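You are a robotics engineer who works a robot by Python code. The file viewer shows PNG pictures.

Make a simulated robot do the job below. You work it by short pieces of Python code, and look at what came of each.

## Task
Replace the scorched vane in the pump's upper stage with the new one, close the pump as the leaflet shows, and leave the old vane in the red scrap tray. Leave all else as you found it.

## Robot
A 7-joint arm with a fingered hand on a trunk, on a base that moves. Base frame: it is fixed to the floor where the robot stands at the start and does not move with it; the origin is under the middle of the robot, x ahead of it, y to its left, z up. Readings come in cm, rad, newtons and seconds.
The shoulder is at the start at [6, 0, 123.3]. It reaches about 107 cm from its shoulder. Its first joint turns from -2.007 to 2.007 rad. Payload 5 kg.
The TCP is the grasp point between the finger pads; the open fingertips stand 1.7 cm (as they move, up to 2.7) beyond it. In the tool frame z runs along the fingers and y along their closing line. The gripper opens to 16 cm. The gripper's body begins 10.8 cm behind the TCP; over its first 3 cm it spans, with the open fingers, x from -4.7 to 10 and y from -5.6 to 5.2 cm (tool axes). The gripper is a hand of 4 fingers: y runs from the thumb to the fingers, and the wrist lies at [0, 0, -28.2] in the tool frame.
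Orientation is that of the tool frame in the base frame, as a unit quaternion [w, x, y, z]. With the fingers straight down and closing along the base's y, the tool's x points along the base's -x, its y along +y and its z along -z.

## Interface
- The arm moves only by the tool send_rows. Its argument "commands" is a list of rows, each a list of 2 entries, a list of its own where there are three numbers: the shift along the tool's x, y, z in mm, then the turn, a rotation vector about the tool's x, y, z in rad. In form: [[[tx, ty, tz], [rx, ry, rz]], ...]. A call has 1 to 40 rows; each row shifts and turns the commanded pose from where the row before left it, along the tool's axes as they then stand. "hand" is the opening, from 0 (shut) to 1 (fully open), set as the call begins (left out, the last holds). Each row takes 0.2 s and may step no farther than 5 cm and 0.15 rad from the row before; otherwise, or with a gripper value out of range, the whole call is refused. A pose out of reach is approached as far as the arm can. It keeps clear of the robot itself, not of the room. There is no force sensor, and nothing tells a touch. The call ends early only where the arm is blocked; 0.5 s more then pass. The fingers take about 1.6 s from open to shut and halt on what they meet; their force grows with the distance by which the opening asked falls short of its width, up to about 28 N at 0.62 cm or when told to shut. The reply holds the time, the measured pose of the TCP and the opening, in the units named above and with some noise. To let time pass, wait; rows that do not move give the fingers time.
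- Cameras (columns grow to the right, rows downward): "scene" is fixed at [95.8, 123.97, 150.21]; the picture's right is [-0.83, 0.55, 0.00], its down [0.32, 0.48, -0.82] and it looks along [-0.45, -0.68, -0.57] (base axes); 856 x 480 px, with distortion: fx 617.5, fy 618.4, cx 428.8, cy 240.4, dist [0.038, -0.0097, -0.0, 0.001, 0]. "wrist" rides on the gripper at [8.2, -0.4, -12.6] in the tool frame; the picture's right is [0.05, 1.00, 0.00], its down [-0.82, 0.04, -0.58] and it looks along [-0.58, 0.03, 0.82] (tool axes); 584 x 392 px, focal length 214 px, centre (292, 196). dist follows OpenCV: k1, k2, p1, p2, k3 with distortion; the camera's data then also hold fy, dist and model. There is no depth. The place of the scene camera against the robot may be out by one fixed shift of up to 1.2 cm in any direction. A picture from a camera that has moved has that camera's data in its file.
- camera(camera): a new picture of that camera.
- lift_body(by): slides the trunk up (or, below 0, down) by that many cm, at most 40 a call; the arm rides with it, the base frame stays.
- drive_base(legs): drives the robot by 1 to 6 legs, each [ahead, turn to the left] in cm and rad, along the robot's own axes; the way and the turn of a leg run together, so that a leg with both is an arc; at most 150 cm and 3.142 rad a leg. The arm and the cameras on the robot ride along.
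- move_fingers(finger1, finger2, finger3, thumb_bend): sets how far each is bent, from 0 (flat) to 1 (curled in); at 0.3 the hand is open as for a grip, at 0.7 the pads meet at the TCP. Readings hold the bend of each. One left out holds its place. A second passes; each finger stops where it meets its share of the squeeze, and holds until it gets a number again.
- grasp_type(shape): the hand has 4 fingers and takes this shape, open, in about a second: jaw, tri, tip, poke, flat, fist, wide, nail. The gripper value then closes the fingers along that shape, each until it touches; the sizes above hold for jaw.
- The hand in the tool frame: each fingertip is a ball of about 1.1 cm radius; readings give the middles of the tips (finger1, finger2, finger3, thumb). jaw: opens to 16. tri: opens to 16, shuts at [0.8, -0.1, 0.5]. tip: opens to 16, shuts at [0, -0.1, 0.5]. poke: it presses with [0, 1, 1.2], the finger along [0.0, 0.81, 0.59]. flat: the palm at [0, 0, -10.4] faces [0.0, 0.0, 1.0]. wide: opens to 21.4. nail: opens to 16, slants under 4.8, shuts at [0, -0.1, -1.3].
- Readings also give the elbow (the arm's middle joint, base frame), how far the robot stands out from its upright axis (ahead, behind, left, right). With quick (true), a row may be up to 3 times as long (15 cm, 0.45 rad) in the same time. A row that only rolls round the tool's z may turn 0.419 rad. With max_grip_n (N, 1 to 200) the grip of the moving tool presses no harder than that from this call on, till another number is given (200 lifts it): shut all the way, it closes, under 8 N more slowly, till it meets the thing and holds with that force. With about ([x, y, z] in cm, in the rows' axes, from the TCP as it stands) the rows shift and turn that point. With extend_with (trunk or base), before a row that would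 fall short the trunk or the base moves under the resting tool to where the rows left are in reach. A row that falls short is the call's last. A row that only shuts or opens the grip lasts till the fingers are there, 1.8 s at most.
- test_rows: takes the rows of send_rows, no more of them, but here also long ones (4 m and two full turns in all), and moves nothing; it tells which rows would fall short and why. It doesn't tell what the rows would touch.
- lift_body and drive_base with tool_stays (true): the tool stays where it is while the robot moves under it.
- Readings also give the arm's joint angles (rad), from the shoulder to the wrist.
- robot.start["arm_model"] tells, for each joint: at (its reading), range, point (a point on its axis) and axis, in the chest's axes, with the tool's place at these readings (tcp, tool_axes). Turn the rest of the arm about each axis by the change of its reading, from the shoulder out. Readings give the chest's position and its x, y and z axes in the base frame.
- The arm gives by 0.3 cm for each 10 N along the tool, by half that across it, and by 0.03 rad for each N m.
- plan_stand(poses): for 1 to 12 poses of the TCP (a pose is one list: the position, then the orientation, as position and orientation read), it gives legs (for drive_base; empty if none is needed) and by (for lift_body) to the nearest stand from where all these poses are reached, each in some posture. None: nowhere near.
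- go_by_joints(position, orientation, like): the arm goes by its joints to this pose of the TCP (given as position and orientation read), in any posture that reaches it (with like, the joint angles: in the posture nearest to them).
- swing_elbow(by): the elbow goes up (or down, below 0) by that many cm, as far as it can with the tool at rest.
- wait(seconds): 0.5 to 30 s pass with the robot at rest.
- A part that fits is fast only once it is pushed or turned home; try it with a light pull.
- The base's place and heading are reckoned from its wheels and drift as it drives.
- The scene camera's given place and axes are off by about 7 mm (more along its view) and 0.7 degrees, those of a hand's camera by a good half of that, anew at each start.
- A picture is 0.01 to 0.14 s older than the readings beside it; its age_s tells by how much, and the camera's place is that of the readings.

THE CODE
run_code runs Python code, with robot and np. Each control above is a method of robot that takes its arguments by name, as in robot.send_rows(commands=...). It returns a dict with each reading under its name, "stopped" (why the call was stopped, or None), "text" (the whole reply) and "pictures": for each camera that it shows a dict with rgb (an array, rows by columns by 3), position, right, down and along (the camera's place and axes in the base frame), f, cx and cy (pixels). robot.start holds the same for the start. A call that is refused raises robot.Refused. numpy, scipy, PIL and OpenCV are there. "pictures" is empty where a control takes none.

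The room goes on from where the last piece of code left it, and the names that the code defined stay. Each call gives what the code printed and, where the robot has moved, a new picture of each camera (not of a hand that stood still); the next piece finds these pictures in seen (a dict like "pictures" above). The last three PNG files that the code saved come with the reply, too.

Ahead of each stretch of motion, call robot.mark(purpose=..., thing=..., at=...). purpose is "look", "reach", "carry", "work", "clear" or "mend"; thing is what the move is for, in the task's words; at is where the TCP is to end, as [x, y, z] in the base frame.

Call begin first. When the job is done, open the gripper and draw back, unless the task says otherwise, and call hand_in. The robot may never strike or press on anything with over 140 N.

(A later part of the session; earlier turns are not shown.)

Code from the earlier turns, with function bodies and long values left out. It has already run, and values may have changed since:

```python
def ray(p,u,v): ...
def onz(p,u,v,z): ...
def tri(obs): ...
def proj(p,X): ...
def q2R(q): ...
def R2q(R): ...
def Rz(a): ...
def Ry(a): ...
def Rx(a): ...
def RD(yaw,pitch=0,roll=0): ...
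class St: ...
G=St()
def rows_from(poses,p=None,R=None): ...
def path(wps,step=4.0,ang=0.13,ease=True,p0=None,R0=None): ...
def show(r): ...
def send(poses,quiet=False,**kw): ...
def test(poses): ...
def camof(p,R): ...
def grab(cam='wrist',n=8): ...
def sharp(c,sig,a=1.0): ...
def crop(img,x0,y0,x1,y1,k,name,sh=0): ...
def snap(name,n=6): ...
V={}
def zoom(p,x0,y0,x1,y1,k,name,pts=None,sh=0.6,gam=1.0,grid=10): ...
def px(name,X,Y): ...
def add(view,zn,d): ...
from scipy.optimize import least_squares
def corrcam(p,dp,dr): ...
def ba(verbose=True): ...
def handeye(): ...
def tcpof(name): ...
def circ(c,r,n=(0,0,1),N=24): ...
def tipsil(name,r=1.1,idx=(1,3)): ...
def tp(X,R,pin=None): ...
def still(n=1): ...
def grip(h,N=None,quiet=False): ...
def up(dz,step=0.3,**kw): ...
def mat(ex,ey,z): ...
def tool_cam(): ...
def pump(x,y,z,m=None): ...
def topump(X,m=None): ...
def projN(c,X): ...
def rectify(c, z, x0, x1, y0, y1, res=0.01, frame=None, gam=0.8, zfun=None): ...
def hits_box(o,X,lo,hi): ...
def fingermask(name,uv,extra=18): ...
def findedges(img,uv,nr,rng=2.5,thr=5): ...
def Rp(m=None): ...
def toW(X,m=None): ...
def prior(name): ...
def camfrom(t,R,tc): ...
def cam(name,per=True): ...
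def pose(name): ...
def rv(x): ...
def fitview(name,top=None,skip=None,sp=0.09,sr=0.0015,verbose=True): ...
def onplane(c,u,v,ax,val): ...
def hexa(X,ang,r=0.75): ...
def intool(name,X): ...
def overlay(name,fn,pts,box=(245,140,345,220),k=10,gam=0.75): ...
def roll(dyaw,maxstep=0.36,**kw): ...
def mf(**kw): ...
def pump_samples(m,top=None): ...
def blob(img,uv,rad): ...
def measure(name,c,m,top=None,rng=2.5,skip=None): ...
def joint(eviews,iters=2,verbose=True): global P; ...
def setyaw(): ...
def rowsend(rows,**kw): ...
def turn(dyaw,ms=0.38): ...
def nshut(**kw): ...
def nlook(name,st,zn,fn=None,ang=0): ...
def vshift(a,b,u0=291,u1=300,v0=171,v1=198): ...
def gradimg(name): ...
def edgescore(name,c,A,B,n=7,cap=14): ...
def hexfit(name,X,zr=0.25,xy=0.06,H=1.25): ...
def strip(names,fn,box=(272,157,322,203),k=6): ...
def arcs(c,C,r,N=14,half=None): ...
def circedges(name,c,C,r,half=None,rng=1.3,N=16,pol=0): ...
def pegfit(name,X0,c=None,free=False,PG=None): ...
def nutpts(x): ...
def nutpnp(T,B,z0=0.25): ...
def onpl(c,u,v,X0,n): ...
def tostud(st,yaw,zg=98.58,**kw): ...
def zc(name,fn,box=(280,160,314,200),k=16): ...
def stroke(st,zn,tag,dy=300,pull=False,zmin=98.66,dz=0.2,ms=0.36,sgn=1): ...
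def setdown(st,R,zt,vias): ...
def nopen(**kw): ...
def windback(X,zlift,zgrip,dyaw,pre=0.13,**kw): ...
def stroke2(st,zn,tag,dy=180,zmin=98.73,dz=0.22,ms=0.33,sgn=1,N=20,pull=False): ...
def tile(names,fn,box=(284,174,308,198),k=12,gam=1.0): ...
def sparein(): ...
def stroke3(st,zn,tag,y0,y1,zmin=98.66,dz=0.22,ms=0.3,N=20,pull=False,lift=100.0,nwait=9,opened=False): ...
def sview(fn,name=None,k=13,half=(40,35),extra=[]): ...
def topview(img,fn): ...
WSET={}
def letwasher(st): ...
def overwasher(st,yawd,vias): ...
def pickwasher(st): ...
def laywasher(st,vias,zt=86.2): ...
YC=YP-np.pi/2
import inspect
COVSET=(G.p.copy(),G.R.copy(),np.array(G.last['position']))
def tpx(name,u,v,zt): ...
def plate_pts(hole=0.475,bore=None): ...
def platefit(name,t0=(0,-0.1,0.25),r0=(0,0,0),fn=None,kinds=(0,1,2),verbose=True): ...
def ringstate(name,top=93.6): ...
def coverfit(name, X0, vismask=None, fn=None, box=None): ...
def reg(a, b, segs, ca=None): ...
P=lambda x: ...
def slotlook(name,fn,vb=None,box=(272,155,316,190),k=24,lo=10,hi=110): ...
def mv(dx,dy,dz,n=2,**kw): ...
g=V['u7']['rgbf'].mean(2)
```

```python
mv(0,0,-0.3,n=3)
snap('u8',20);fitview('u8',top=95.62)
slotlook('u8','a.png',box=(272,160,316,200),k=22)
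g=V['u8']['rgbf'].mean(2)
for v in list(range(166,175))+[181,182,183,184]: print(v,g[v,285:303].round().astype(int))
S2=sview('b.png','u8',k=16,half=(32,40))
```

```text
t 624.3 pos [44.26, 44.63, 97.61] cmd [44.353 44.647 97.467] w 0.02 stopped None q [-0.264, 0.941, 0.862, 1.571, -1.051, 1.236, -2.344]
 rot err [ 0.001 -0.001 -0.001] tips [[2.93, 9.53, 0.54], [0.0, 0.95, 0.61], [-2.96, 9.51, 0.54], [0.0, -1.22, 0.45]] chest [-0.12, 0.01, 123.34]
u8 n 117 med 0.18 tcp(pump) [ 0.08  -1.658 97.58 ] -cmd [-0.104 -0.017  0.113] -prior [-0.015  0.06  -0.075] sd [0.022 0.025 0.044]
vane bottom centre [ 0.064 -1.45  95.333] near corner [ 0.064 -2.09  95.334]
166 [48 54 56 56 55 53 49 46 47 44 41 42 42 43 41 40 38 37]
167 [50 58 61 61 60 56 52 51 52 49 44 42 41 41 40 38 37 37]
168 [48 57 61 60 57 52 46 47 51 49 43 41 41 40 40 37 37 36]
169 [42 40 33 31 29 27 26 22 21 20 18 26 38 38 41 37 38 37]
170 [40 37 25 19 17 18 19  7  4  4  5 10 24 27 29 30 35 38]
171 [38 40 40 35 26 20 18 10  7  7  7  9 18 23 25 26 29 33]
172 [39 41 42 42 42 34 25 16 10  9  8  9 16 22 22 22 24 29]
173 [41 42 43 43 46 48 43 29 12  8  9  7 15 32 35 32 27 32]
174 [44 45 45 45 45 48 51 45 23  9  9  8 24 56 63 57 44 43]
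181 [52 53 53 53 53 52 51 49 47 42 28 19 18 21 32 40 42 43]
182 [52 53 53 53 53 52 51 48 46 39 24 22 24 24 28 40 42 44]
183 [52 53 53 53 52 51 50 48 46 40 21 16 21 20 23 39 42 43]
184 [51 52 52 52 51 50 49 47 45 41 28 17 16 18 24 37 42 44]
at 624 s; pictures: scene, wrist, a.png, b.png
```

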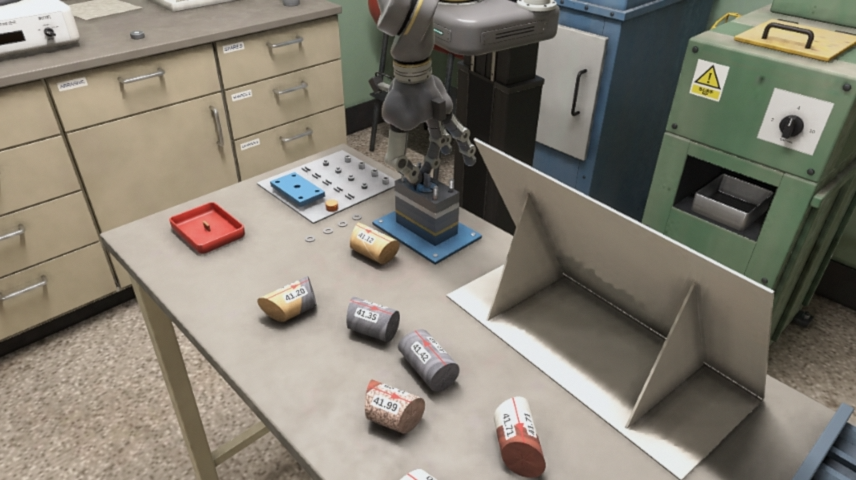

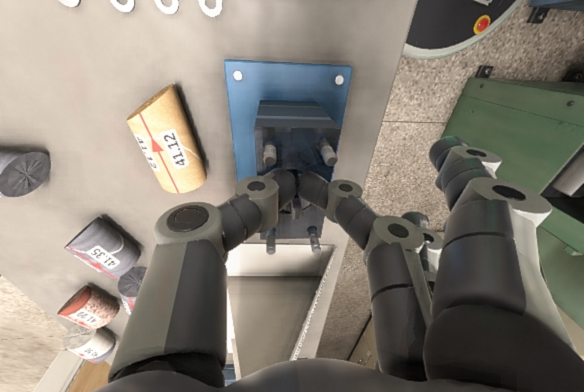

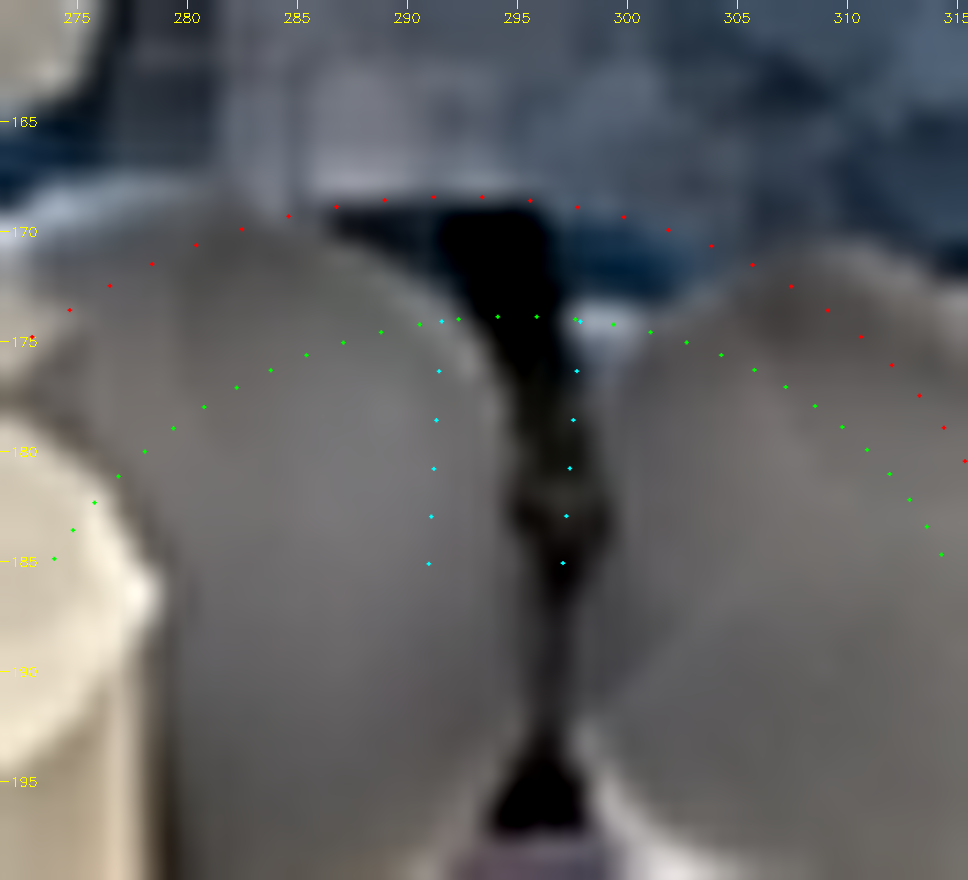

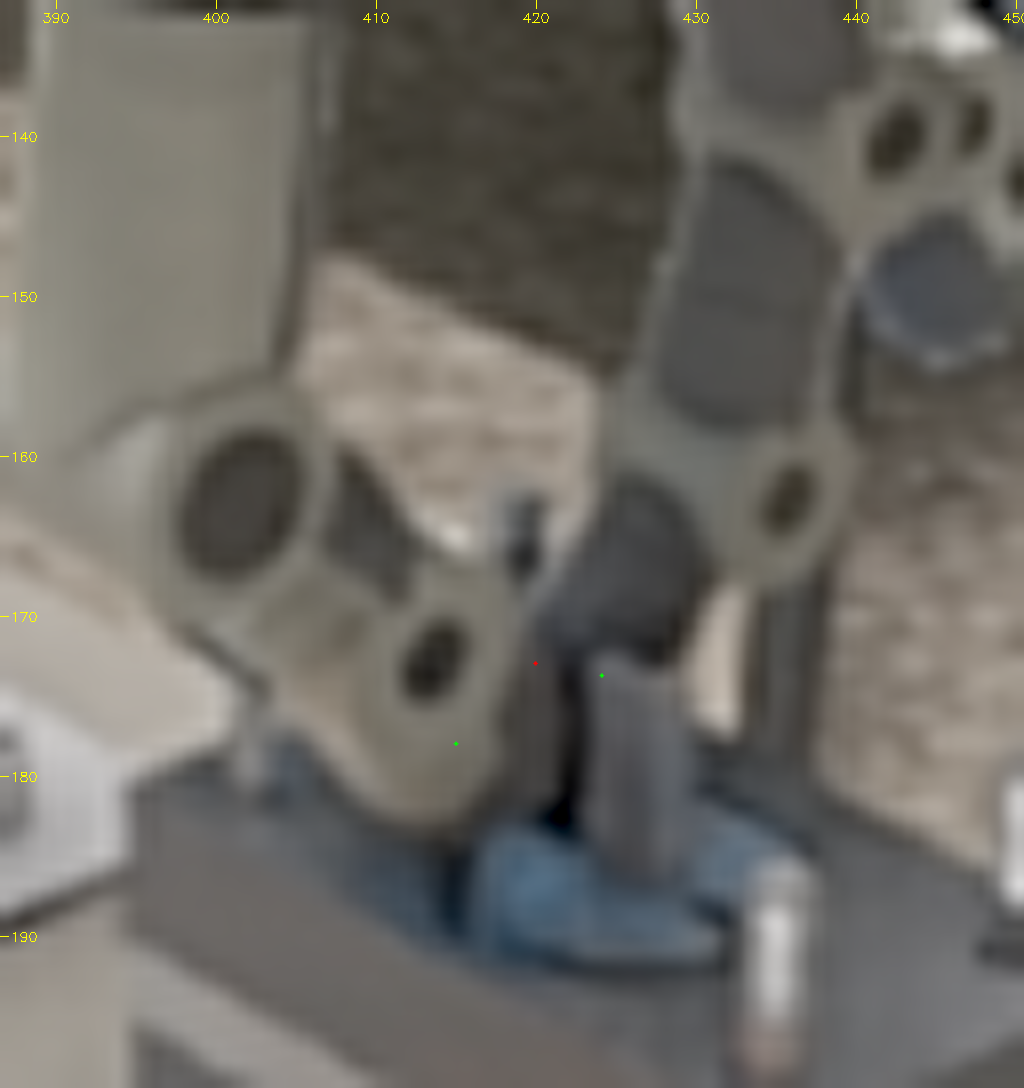

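```python
mv(-0.01,-0.03,-0.08,n=1,quiet=True)
send(still(3),hand=0.045)
snap('u9',20);fitview('u9',top=95.62)
slotlook('u9','a.png',box=(272,160,320,205),k=20,hi=130)
S2=sview('b.png','u9',k=16,half=(32,40))
```

```text
t 625.8 pos [44.27, 44.74, 97.48] cmd [44.348 44.616 97.387] w 0.63 stopped None q [-0.265, 0.941, 0.86, 1.569, -1.051, 1.236, -2.342]
 rot err [ 0.001 -0.001 -0.001] tips [[2.93, 9.53, 0.54], [0.06, 1.31, 0.61], [-2.96, 9.51, 0.54], [0.02, -1.34, 0.35]] chest [-0.14, -0.0, 123.34]
u9 n 120 med 0.18 tcp(pump) [ 0.05  -1.623 97.508] -cmd [-0.134  0.043  0.121] -prior [-0.056  0.01  -0.056] sd [0.025 0.024 0.043]
vane bottom centre [ 0.036 -1.417 95.261] near corner [ 0.036 -2.057 95.262]
at 626 s; pictures: scene, wrist, a.png, b.png
```

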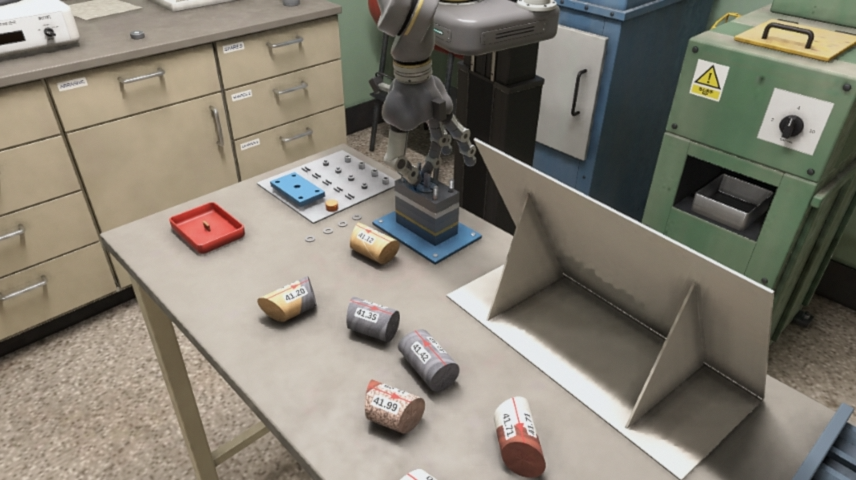

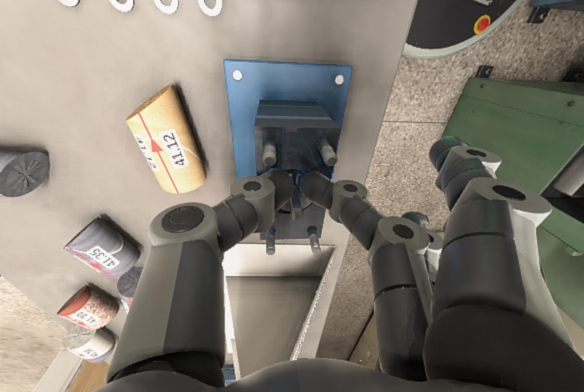

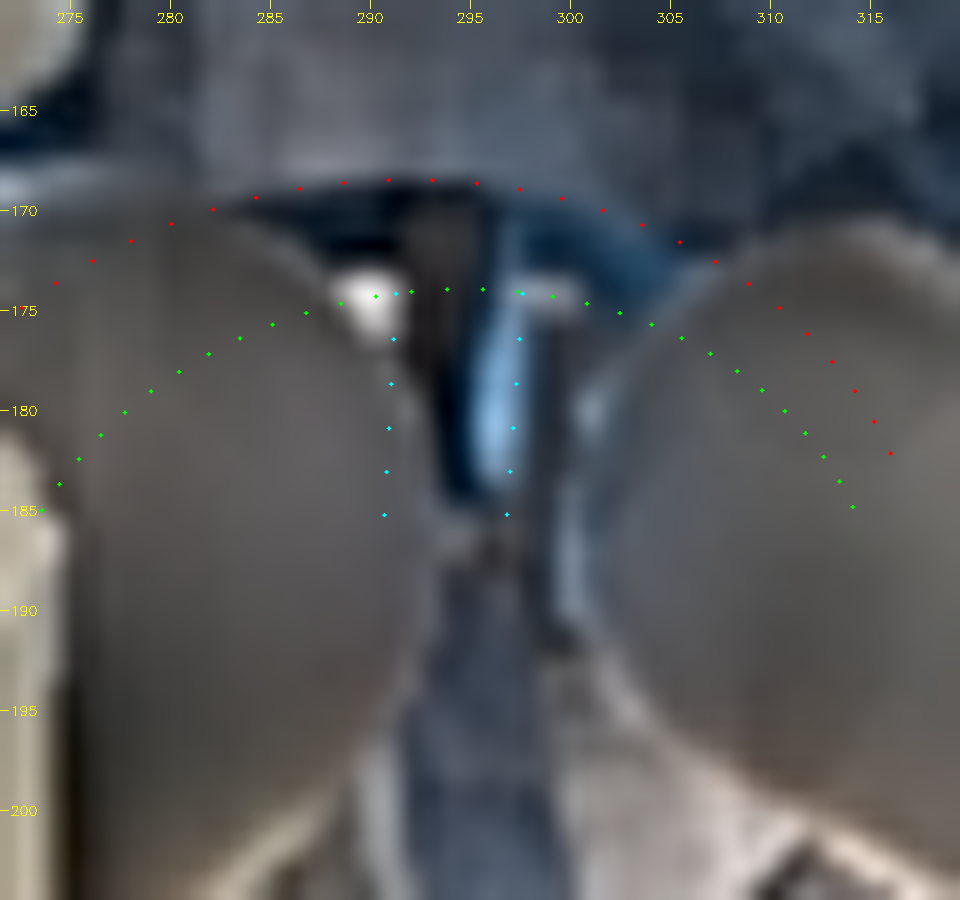

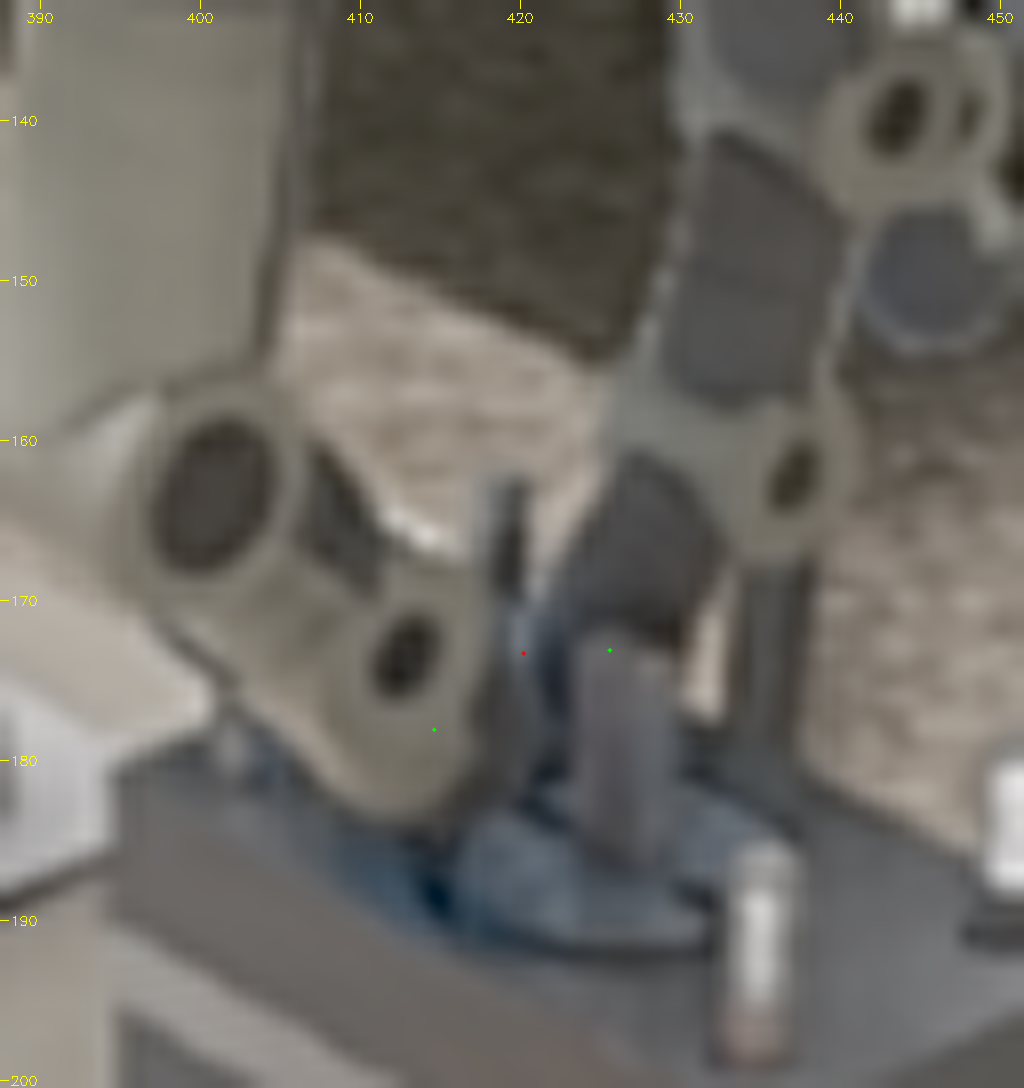

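```python
robot.mark(purpose='clear',thing='new vane',at=[float(x) for x in pump(0.25,-8.5,100)])
p0=G.p.copy()
ps=[(p0+[0,0,dz],G.R) for dz in (0.4,1.3,2.5)]
ps+=path([(pump(0.1,-2.6,101.3),RD(YC+2.75)),(pump(0.2,-5.5,101.3),RD(YC+1.4)),(pump(0.25,-8.5,100.2),RD(YC))],step=3.0,ang=0.145,p0=ps[-1][0])
send(ps);G.yaw=YC
robot.mark(purpose='reach',thing='pump cover',at=[float(x) for x in COVSET[0]])
G.last=robot.grasp_type(shape='jaw')
snap('o4',20);fitview('o4',top=95.62)
zoom(V['o4'],255,0,345,90,11,'a.png',gam=0.9,grid=10,sh=0.3)
S5=grab('scene',30)
cs=cam('S');u,v=proj(cs,pump(0,0,96)).astype(int)
zoom(S5,u-36,v-24,u+36,v+26,15,'b.png',gam=0.7)
```

```text
t 631.4 pos [45.56, 37.75, 100.41] cmd [ 45.615  37.924 100.2  ] w 0.62 stopped None q [-0.483, 0.599, 0.358, 1.789, -0.527, 0.934, 0.553]
 rot err [ 0.     0.    -0.004] tips [[3.02, 12.55, -1.53], [0.0, 1.4, 0.58], [-2.99, 12.17, -1.23], [0.05, -1.61, 0.4]] chest [-0.11, 0.01, 123.32]
o4 n 67 med 0.21 tcp(pump) [  0.203  -8.429 100.475] -cmd [-0.059  0.062  0.275] -prior [-0.022  0.151  0.088] sd [0.021 0.062 0.047]
at 632 s; pictures: scene, wrist, a.png, b.png
```

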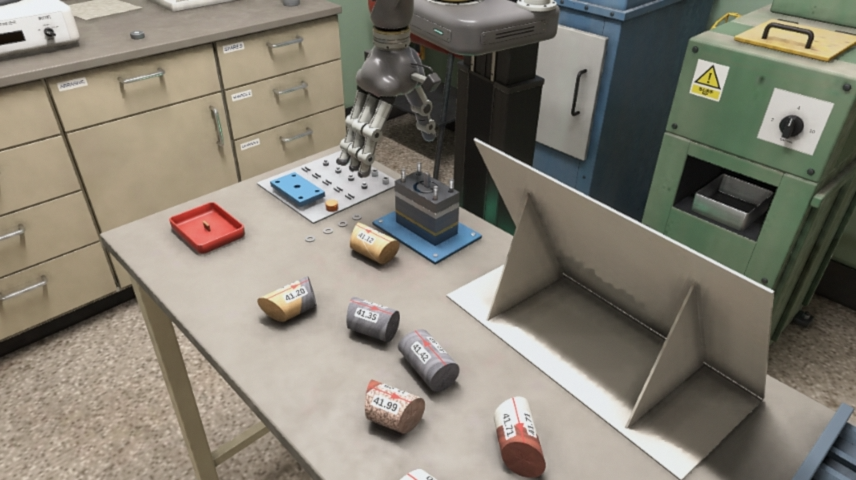

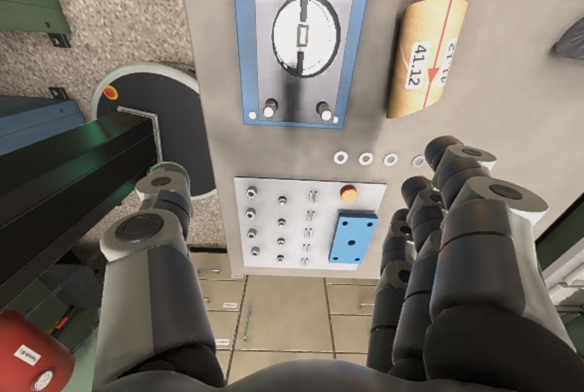

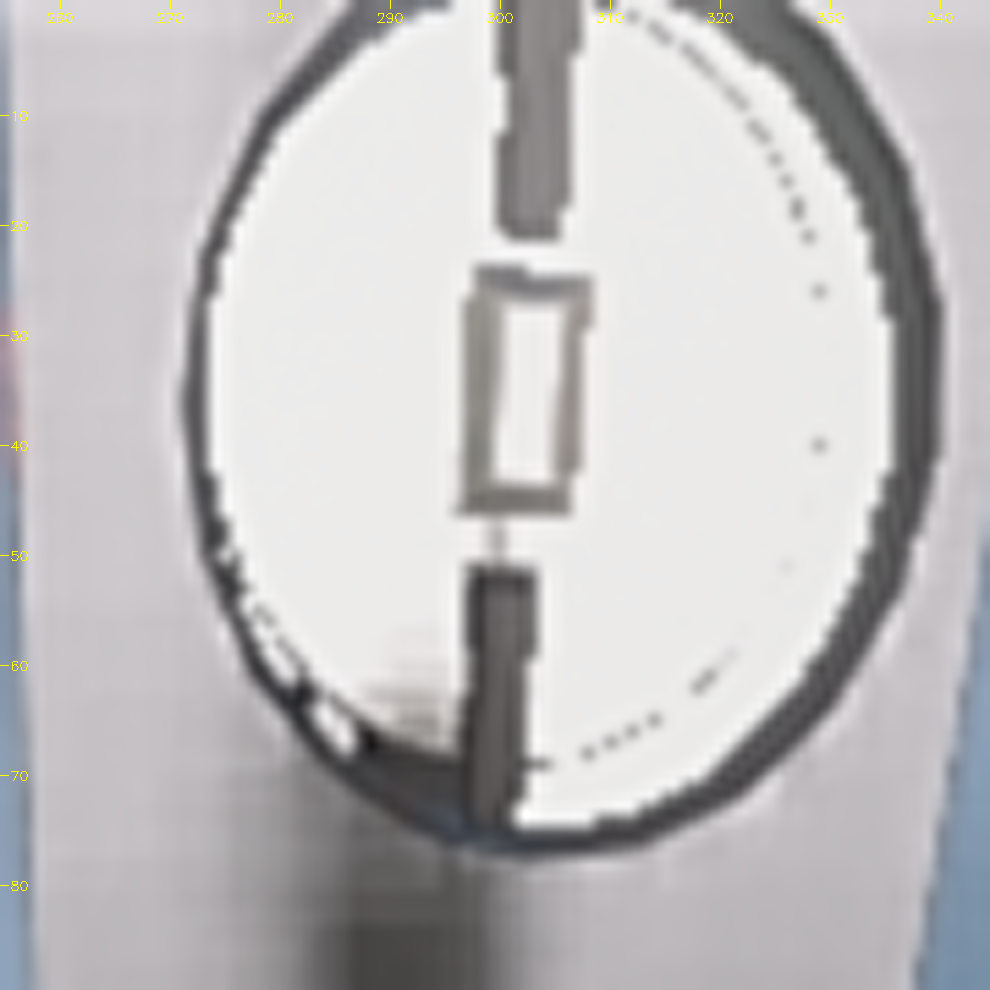

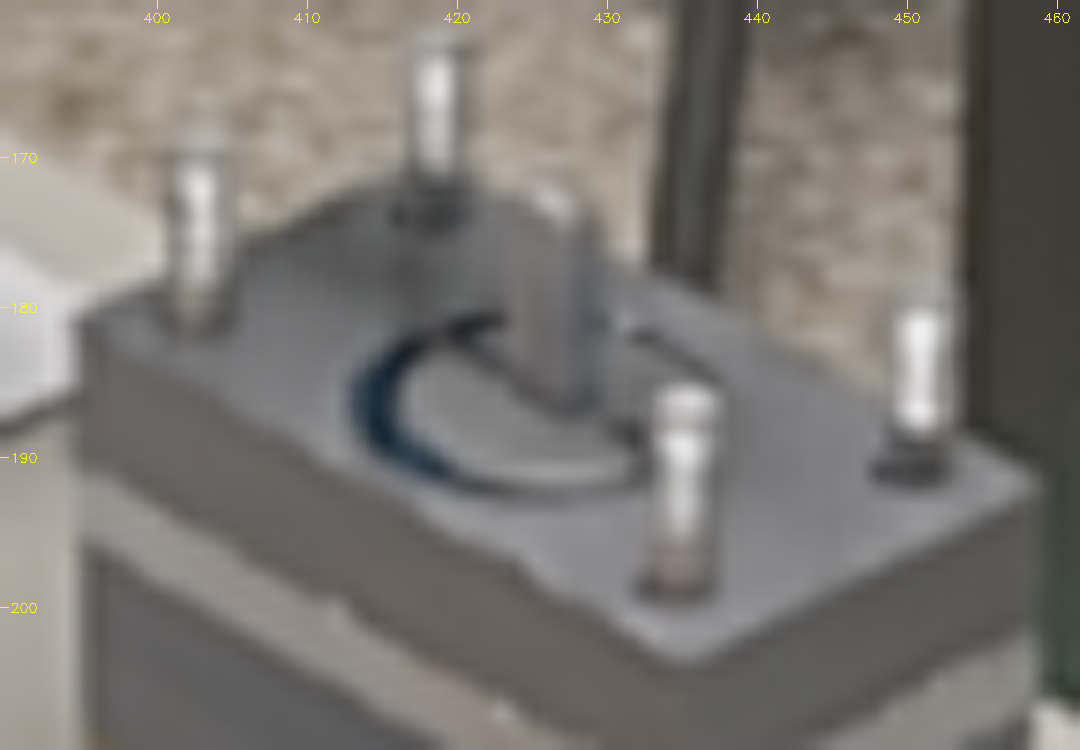

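```python
CB=COVSET[0].copy();CB[2]=0
ps=path([(pump(4,-15.5,98.5),None),(pump(9.8,-24.8,93.5),None),(CB+[0,0,91],None),(CB+[0,0,88.62],None)],step=3.2)
send(ps,hand=0.46)
snap('c7',10);platefit('c7',(0.05,-0.12,0.2),fn='a.png')
```

```text
t 634.6 pos [58.62, 22.16, 88.72] cmd [58.79  22.392 88.62 ] w 7.43 stopped None q [-0.201, 0.846, 0.264, 1.695, -0.524, 0.75, 0.272]
 rot err [ 0.     0.    -0.001] tips [[3.02, 4.61, 0.57], [-0.02, 4.64, 0.56], [-2.95, 4.64, 0.62], [0.01, -5.13, 0.42]] chest [-0.12, -0.0, 123.32]
c7 n 120 med 0.2 t [0.194 0.058 0.225] rot(deg) [0.052 0.165 0.188]
at 635 s; pictures: scene, wrist, a.png
```

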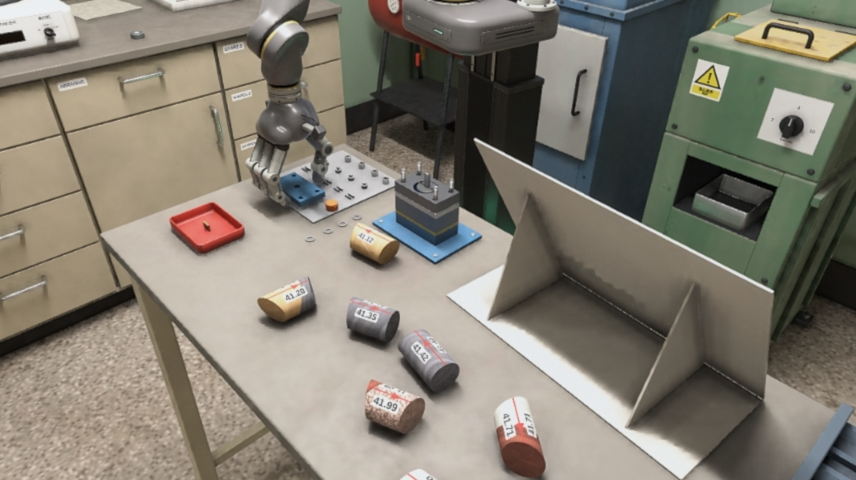

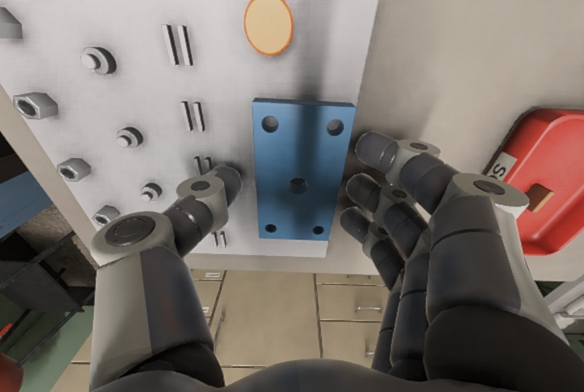

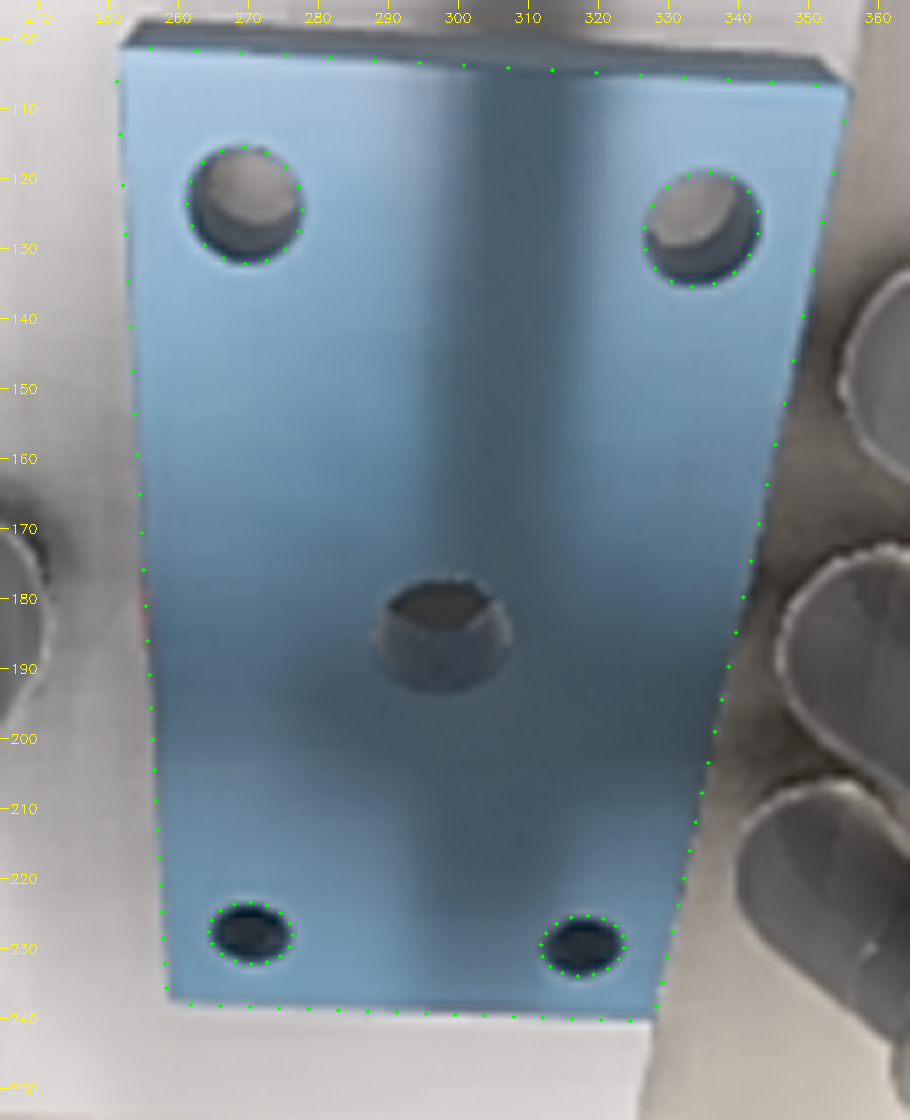

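```python
mv(0.14,0.12,-0.03,n=1,quiet=True)
send(still(6),hand=0,max_grip_n=22)
snap('c8',10);a,Ra=platefit('c8',(0.05,-0.12,0.2))
CB=pump(-0.02-a[1]-0.02,-0.01-a[0]-0.03,0)
robot.mark(purpose='carry',thing='pump cover',at=[float(x) for x in CB+[0,0,96.9]])
p0=G.p.copy()
ps=[(p0+[0,0,dz],G.R) for dz in (0.4,1.4)]
ps+=path([(pump(10.0,-25,93),None),(pump(4,-14,100),None),(CB+[0.2,-1.5,101.3],None),(CB+[0,0,100.7],None),(CB+[0,0,100.0],None)],step=3.0,p0=ps[-1][0])
send(ps)
snap('c9',12);ringstate('c9',95.62)
zoom(V['c9'],225,70,375,255,6,'a.png',gam=0.7,grid=10)
```

```text
t 637.6 pos [58.98, 22.41, 88.64] cmd [58.907 22.534 88.59 ] w 5.22 stopped None q [-0.204, 0.848, 0.262, 1.688, -0.524, 0.752, 0.274]
 rot err [0.    0.    0.002] tips [[2.97, 3.73, 0.6], [0.01, 3.61, 0.66], [-2.99, 3.57, 0.58], [0.05, -3.87, 0.32]] chest [-0.12, 0.01, 123.32]
c8 n 119 med 0.19 t [-0.004 -0.102  0.216] rot(deg) [0.742 0.162 0.085]
t 640.8 pos [43.81, 46.25, 99.9] cmd [ 43.947  46.223 100.   ] w 5.24 stopped None q [-0.642, 0.709, 0.34, 1.604, -0.562, 1.028, 0.639]
 rot err [ 0.002 -0.001  0.002] tips [[2.98, 3.59, 0.72], [0.01, 3.61, 0.66], [-2.99, 3.57, 0.58], [0.05, -3.87, 0.32]] chest [-0.11, 0.02, 123.4]
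c9 n 102 med 0.1 tcp(pump) [-0.016  0.015 99.949] -cmd [-0.086  0.037 -0.051] -prior [-0.002  0.03   0.039] sd [0.024 0.023 0.041]
c9 n 120 med 0.2 t [-0.01  -0.101  0.221] rot(deg) [0.928 0.232 0.134]
  plate top in pump frame [-0.117  0.005 99.728] rot [ 0.047  1.039 -0.274]
at 641 s; pictures: scene, wrist, a.png
```

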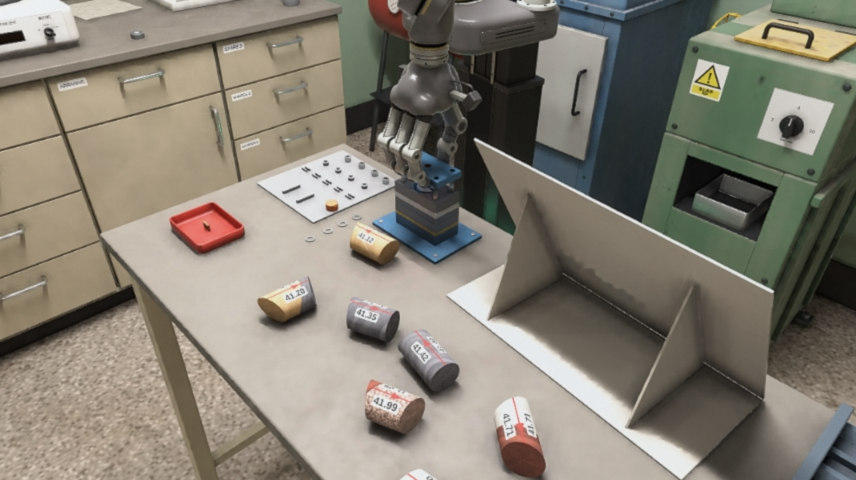

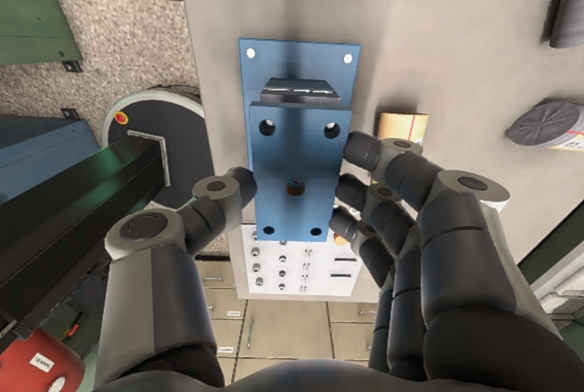

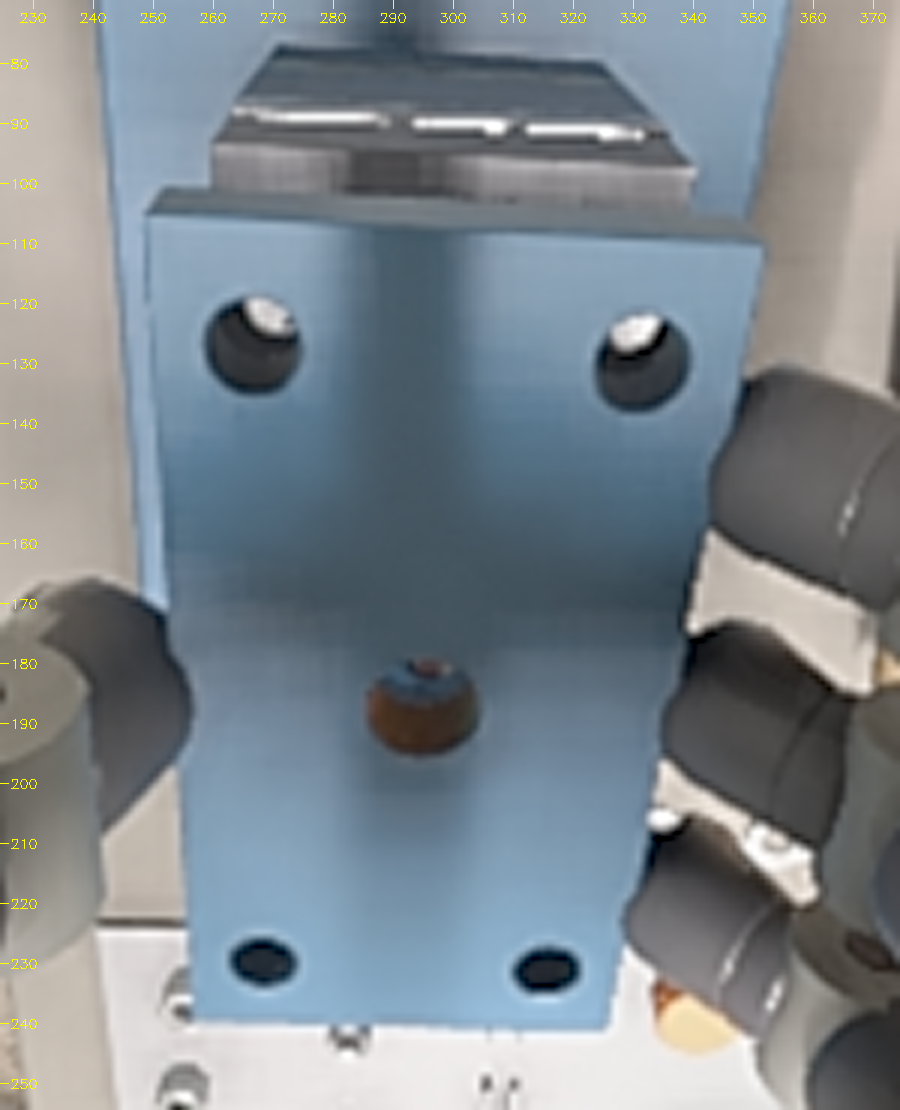

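```python
CB=CB+pump(0.08,-0.02,0)-pump(0,0,0)
ey=pump(0,1,0)-pump(0,0,0)
RC=rv(ey*np.radians(-0.7))@Rz(np.radians(0.2))@G.R
send([(CB+[0,0,z],RC) for z in (99.8,99.55,99.3,99.1,98.9,98.7)])
snap('ca',12);ringstate('ca',95.62)
zoom(V['ca'],225,70,375,255,6,'a.png',gam=0.7,grid=10)
```

```text
t 642.4 pos [43.92, 46.24, 98.84] cmd [44.03  46.218 98.7  ] w 5.24 stopped None q [-0.648, 0.721, 0.333, 1.613, -0.567, 0.993, 0.654]
 rot err [-0.    -0.002 -0.003] tips [[2.98, 3.59, 0.72], [0.01, 3.61, 0.66], [-2.99, 3.57, 0.58], [0.05, -3.87, 0.32]] chest [-0.11, 0.03, 123.4]
ca n 101 med 0.11 tcp(pump) [ 0.121 -0.004 98.87 ] -cmd [-0.03   0.048  0.17 ] -prior [-0.037 -0.004  0.04 ] sd [0.022 0.024 0.038]
ca n 119 med 0.19 t [-0.013 -0.101  0.235] rot(deg) [0.752 0.328 0.093]
  plate top in pump frame [ 0.022 -0.018 98.634] rot [0.141 0.082 0.263]
at 642 s; pictures: scene, wrist, a.png
```

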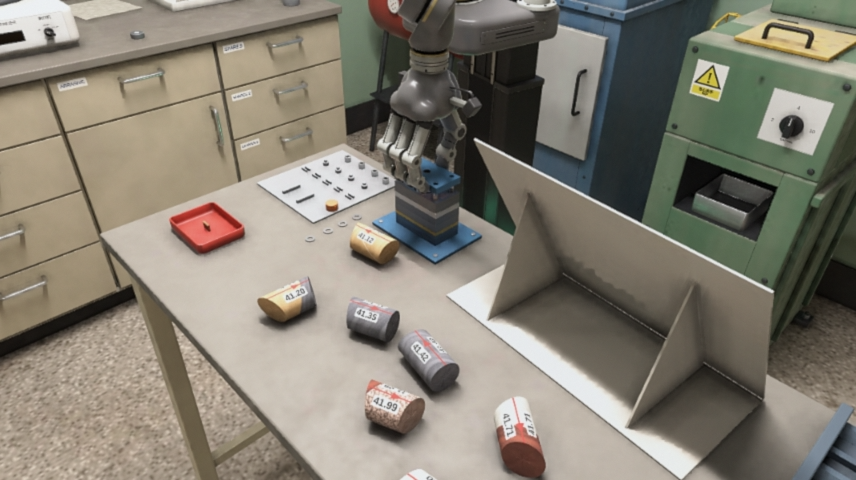

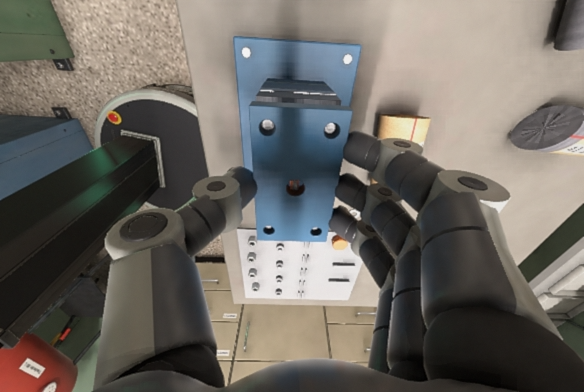

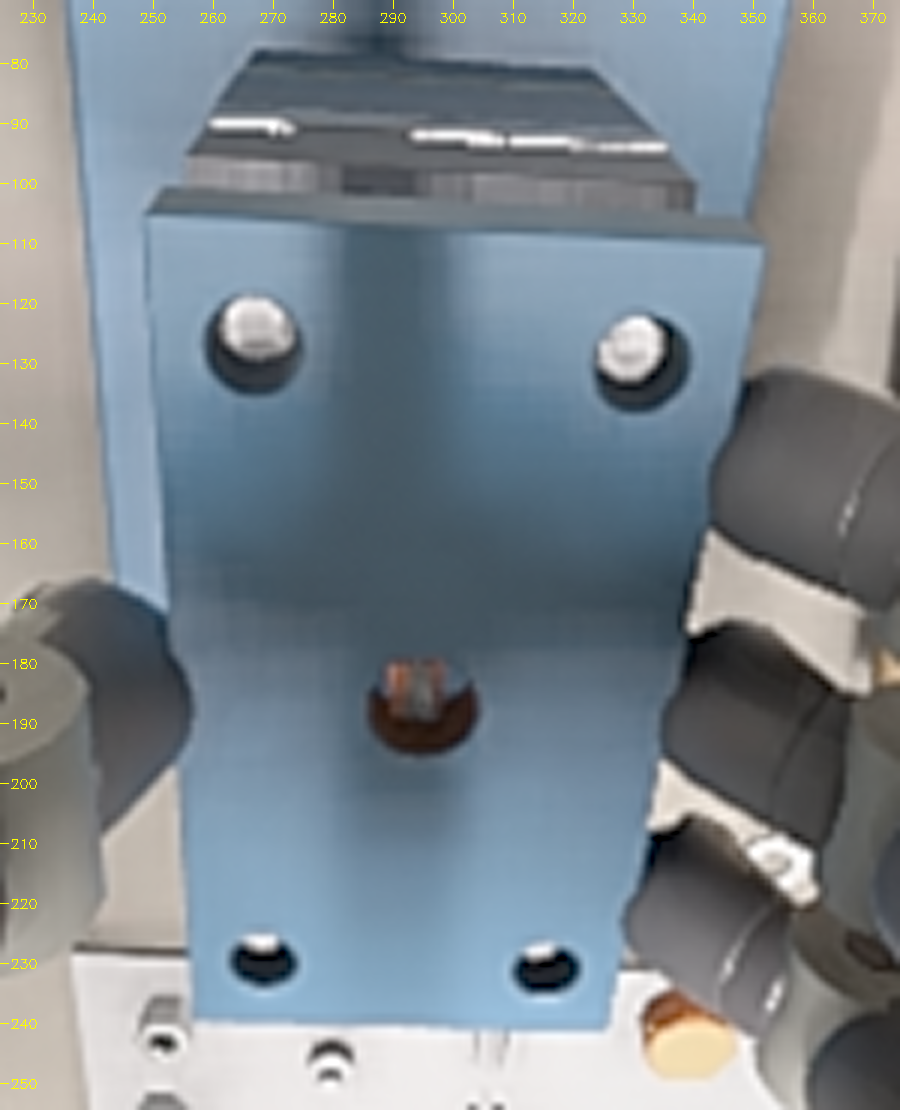

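```python
CB=CB+pump(-0.03,0,0)-pump(0,0,0)
send([(CB+[0,0,z],RC) for z in (98.3,97.8,97.4,97.1,96.9,96.78)])
snap('cb',12);ringstate('cb',96.8)
a,Ra=platefit('c1');t,R=pose('c1');print('originally',topump(t+R@a))
zoom(V['cb'],225,70,375,255,6,'a.png',gam=0.7,grid=10)
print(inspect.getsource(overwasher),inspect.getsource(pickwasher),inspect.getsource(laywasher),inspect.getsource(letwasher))
print({k:(topump(v[0]) if isinstance(v,(tuple,list)) else v) for k,v in WSET.items()})
```

```text
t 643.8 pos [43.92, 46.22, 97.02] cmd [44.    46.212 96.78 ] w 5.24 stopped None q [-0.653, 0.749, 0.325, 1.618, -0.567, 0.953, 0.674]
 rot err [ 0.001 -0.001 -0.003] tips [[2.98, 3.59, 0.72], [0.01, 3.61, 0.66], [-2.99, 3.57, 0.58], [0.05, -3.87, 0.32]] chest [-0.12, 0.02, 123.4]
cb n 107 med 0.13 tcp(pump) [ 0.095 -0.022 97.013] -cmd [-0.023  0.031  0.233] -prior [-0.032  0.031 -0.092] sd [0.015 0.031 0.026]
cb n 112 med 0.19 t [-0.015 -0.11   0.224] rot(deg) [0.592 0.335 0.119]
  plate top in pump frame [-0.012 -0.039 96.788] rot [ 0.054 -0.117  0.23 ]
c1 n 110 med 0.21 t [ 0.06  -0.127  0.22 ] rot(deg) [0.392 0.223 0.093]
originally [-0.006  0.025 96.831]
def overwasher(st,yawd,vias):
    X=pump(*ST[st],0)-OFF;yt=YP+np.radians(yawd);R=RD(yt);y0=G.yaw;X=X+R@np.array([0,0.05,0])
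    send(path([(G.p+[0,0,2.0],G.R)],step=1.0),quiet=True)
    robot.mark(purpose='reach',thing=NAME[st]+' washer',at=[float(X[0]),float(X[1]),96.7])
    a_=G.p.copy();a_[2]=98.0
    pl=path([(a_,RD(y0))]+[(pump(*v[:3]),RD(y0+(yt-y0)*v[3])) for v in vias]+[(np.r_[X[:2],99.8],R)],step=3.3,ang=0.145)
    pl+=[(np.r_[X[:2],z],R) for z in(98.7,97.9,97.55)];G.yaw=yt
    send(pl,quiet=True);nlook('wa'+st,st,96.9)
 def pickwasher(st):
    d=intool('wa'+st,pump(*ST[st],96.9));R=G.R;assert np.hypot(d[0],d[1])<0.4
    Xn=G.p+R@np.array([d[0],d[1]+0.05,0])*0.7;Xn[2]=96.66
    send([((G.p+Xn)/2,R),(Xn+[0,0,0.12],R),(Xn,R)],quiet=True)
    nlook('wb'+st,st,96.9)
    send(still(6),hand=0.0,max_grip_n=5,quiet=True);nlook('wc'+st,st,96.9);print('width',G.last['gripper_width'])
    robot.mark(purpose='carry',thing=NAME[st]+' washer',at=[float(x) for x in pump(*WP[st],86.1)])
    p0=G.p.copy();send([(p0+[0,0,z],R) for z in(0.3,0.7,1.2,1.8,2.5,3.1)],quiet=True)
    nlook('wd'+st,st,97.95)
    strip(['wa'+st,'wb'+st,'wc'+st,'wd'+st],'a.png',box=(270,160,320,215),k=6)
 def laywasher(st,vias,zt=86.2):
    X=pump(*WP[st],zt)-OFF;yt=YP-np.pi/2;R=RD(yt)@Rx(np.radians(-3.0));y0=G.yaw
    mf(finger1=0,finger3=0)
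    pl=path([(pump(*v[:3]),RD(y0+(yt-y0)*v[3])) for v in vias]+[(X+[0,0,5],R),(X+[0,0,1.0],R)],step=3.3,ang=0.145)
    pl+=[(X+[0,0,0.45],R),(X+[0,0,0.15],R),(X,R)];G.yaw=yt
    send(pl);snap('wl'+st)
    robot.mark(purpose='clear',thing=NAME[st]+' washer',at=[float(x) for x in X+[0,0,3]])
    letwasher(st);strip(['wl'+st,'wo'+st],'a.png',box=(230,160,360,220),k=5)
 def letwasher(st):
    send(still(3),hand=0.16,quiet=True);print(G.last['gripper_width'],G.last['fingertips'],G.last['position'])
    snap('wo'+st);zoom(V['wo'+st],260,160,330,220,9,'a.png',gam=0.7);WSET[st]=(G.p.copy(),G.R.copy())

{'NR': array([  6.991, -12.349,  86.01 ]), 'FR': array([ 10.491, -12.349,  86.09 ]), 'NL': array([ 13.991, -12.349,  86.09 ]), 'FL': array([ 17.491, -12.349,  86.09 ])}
at 644 s; pictures: scene, wrist, a.png
```

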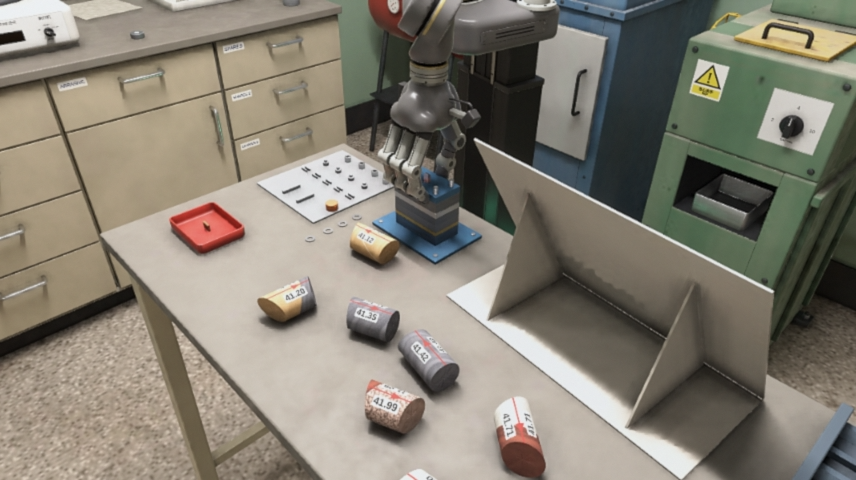

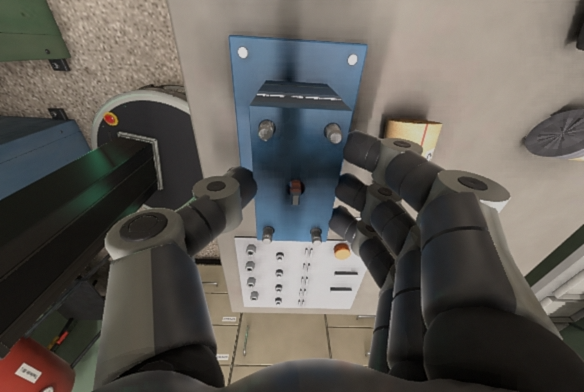

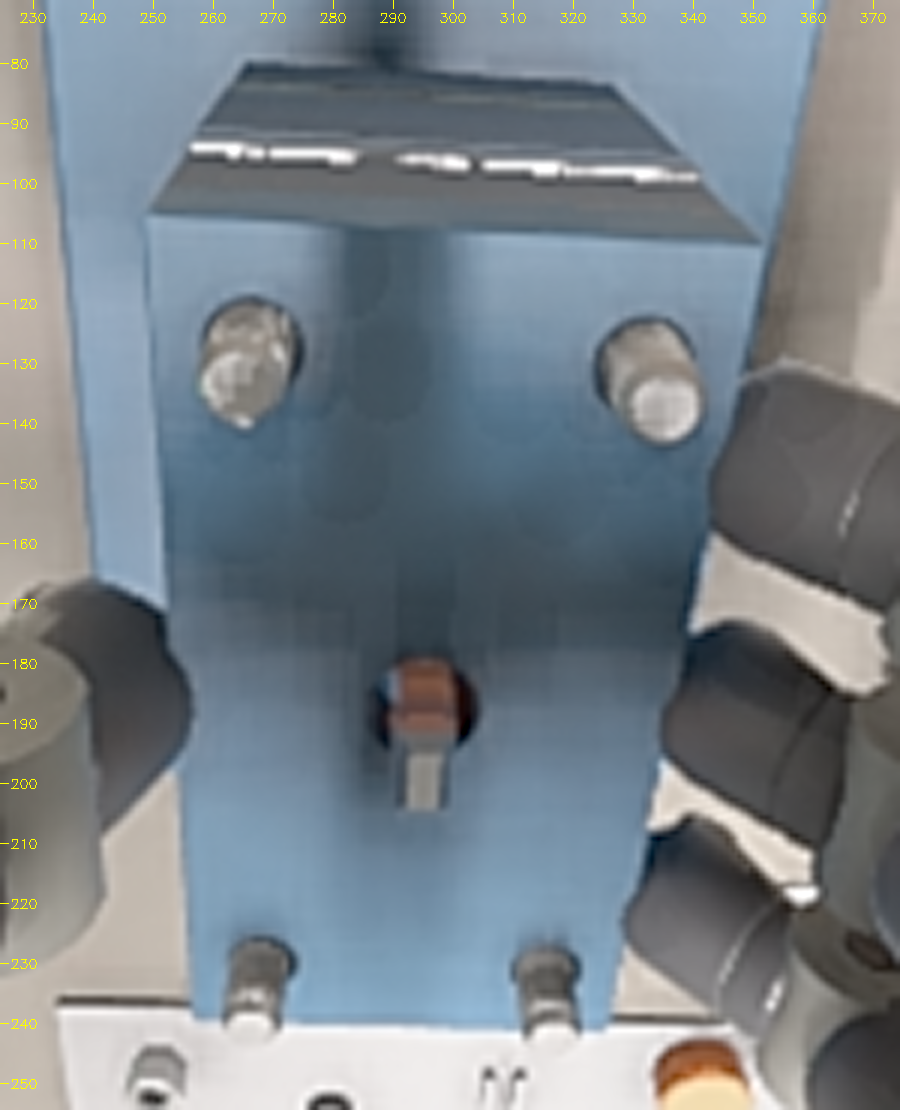

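```python
def washfit(name,X0,fixz=True,rad=(0.875,0.44),verbose=True,vmax=None):
    # ring-shaped washer lying level: its centre in the world
    c=cam(name);img=V[name]['rgbf'];a=np.linspace(0,2*np.pi,28,endpoint=False)
    U=np.c_[np.cos(a),np.sin(a),0*a];X=np.vstack([U*r for r in rad]);T=np.vstack([np.c_[-U[:,1],U[:,0],0*a]]*len(rad));x=np.zeros(3)
    for rng in(3.0,2.0,1.3):
        uv=projN(c,X0+x+X);d=projN(c,X0+x+X+0.01*T)-uv;d/=np.linalg.norm(d,axis=1)[:,None];nr=np.c_[-d[:,1],d[:,0]]
        off,ok=findedges(img,uv,nr,rng,thr=5);q=(uv+off[:,None]*nr)[ok]
        f=lambda x:np.r_[((projN(c,X0+x+X[ok])-q)*nr[ok]).sum(1)/0.4,x[2]/(0.001 if fixz else 0.3)]
        sol=least_squares(f,x,loss='soft_l1',f_scale=0.7,x_scale=0.1);x=sol.x
    if verbose: print(name,'washer',topump(X0+x),'n',ok.sum(),'med',np.median(np.abs(sol.fun[:-1]*.4)).round(2))
    return X0+x
WX={}
for st,xx in zip(('NR','FR','NL','FL'),(6.85,10.35,13.9,17.4)):
    WX[st]=washfit('o4',pump(xx,-12.3,86.33))
robot.mark(purpose='clear',thing='pump cover',at=[float(x) for x in pump(12,-8,100)])
send([(G.p+[0,0,0.1],G.R),(G.p+[0,0,0.2],G.R)],hand=0.46,quiet=True)
send(path([(G.p+[0,0,2.4],None),(pump(2.5,-1.8,101),RD(YC)),(pump(13,-9.5,98.5),RD(YC))],step=3.4),quiet=True)
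X=WX['FL'].copy();X[2]=0
robot.mark(purpose='reach',thing='washer (first)',at=[float(x) for x in X+[0,0,86.1]])
G.last=robot.grasp_type(shape='nail')
X=X+G.R@np.array([0,0.1,0])
send(path([(pump(16.3,-11.8,95.5),None),(X+[0,0,91],None),(X+[0,0,87.6],None)],step=2.0),hand=0.16)
snap('x0',10);W=washfit('x0',WX['FL']);print(intool('x0',W))
zoom(V['x0'],220,150,350,225,8,'a.png',gam=0.7)
```

```text
o4 washer [  6.546 -12.295  86.33 ] n 56 med 0.19
o4 washer [  9.951 -12.257  86.33 ] n 56 med 0.19
o4 washer [ 13.807 -12.129  86.33 ] n 36 med 0.45
o4 washer [ 17.229 -12.281  86.33 ] n 55 med 0.21
t 649.1 pos [63.27, 37.24, 87.64] cmd [63.092 37.194 87.6  ] w 5.17 stopped None q [-0.415, 1.089, 0.281, 1.21, -0.6, 1.037, 0.304]
 rot err [-0.001 -0.002  0.   ] tips [[2.99, 12.08, -1.16], [0.03, 2.79, -1.19], [-3.01, 12.44, -1.45], [-0.02, -4.71, 0.21]] chest [-0.12, -0.0, 123.36]
x0 washer [ 17.26  -12.276  86.33 ] n 56 med 0.29
[ 0.064 -0.285  1.397]
at 650 s; pictures: scene, wrist, a.png
```

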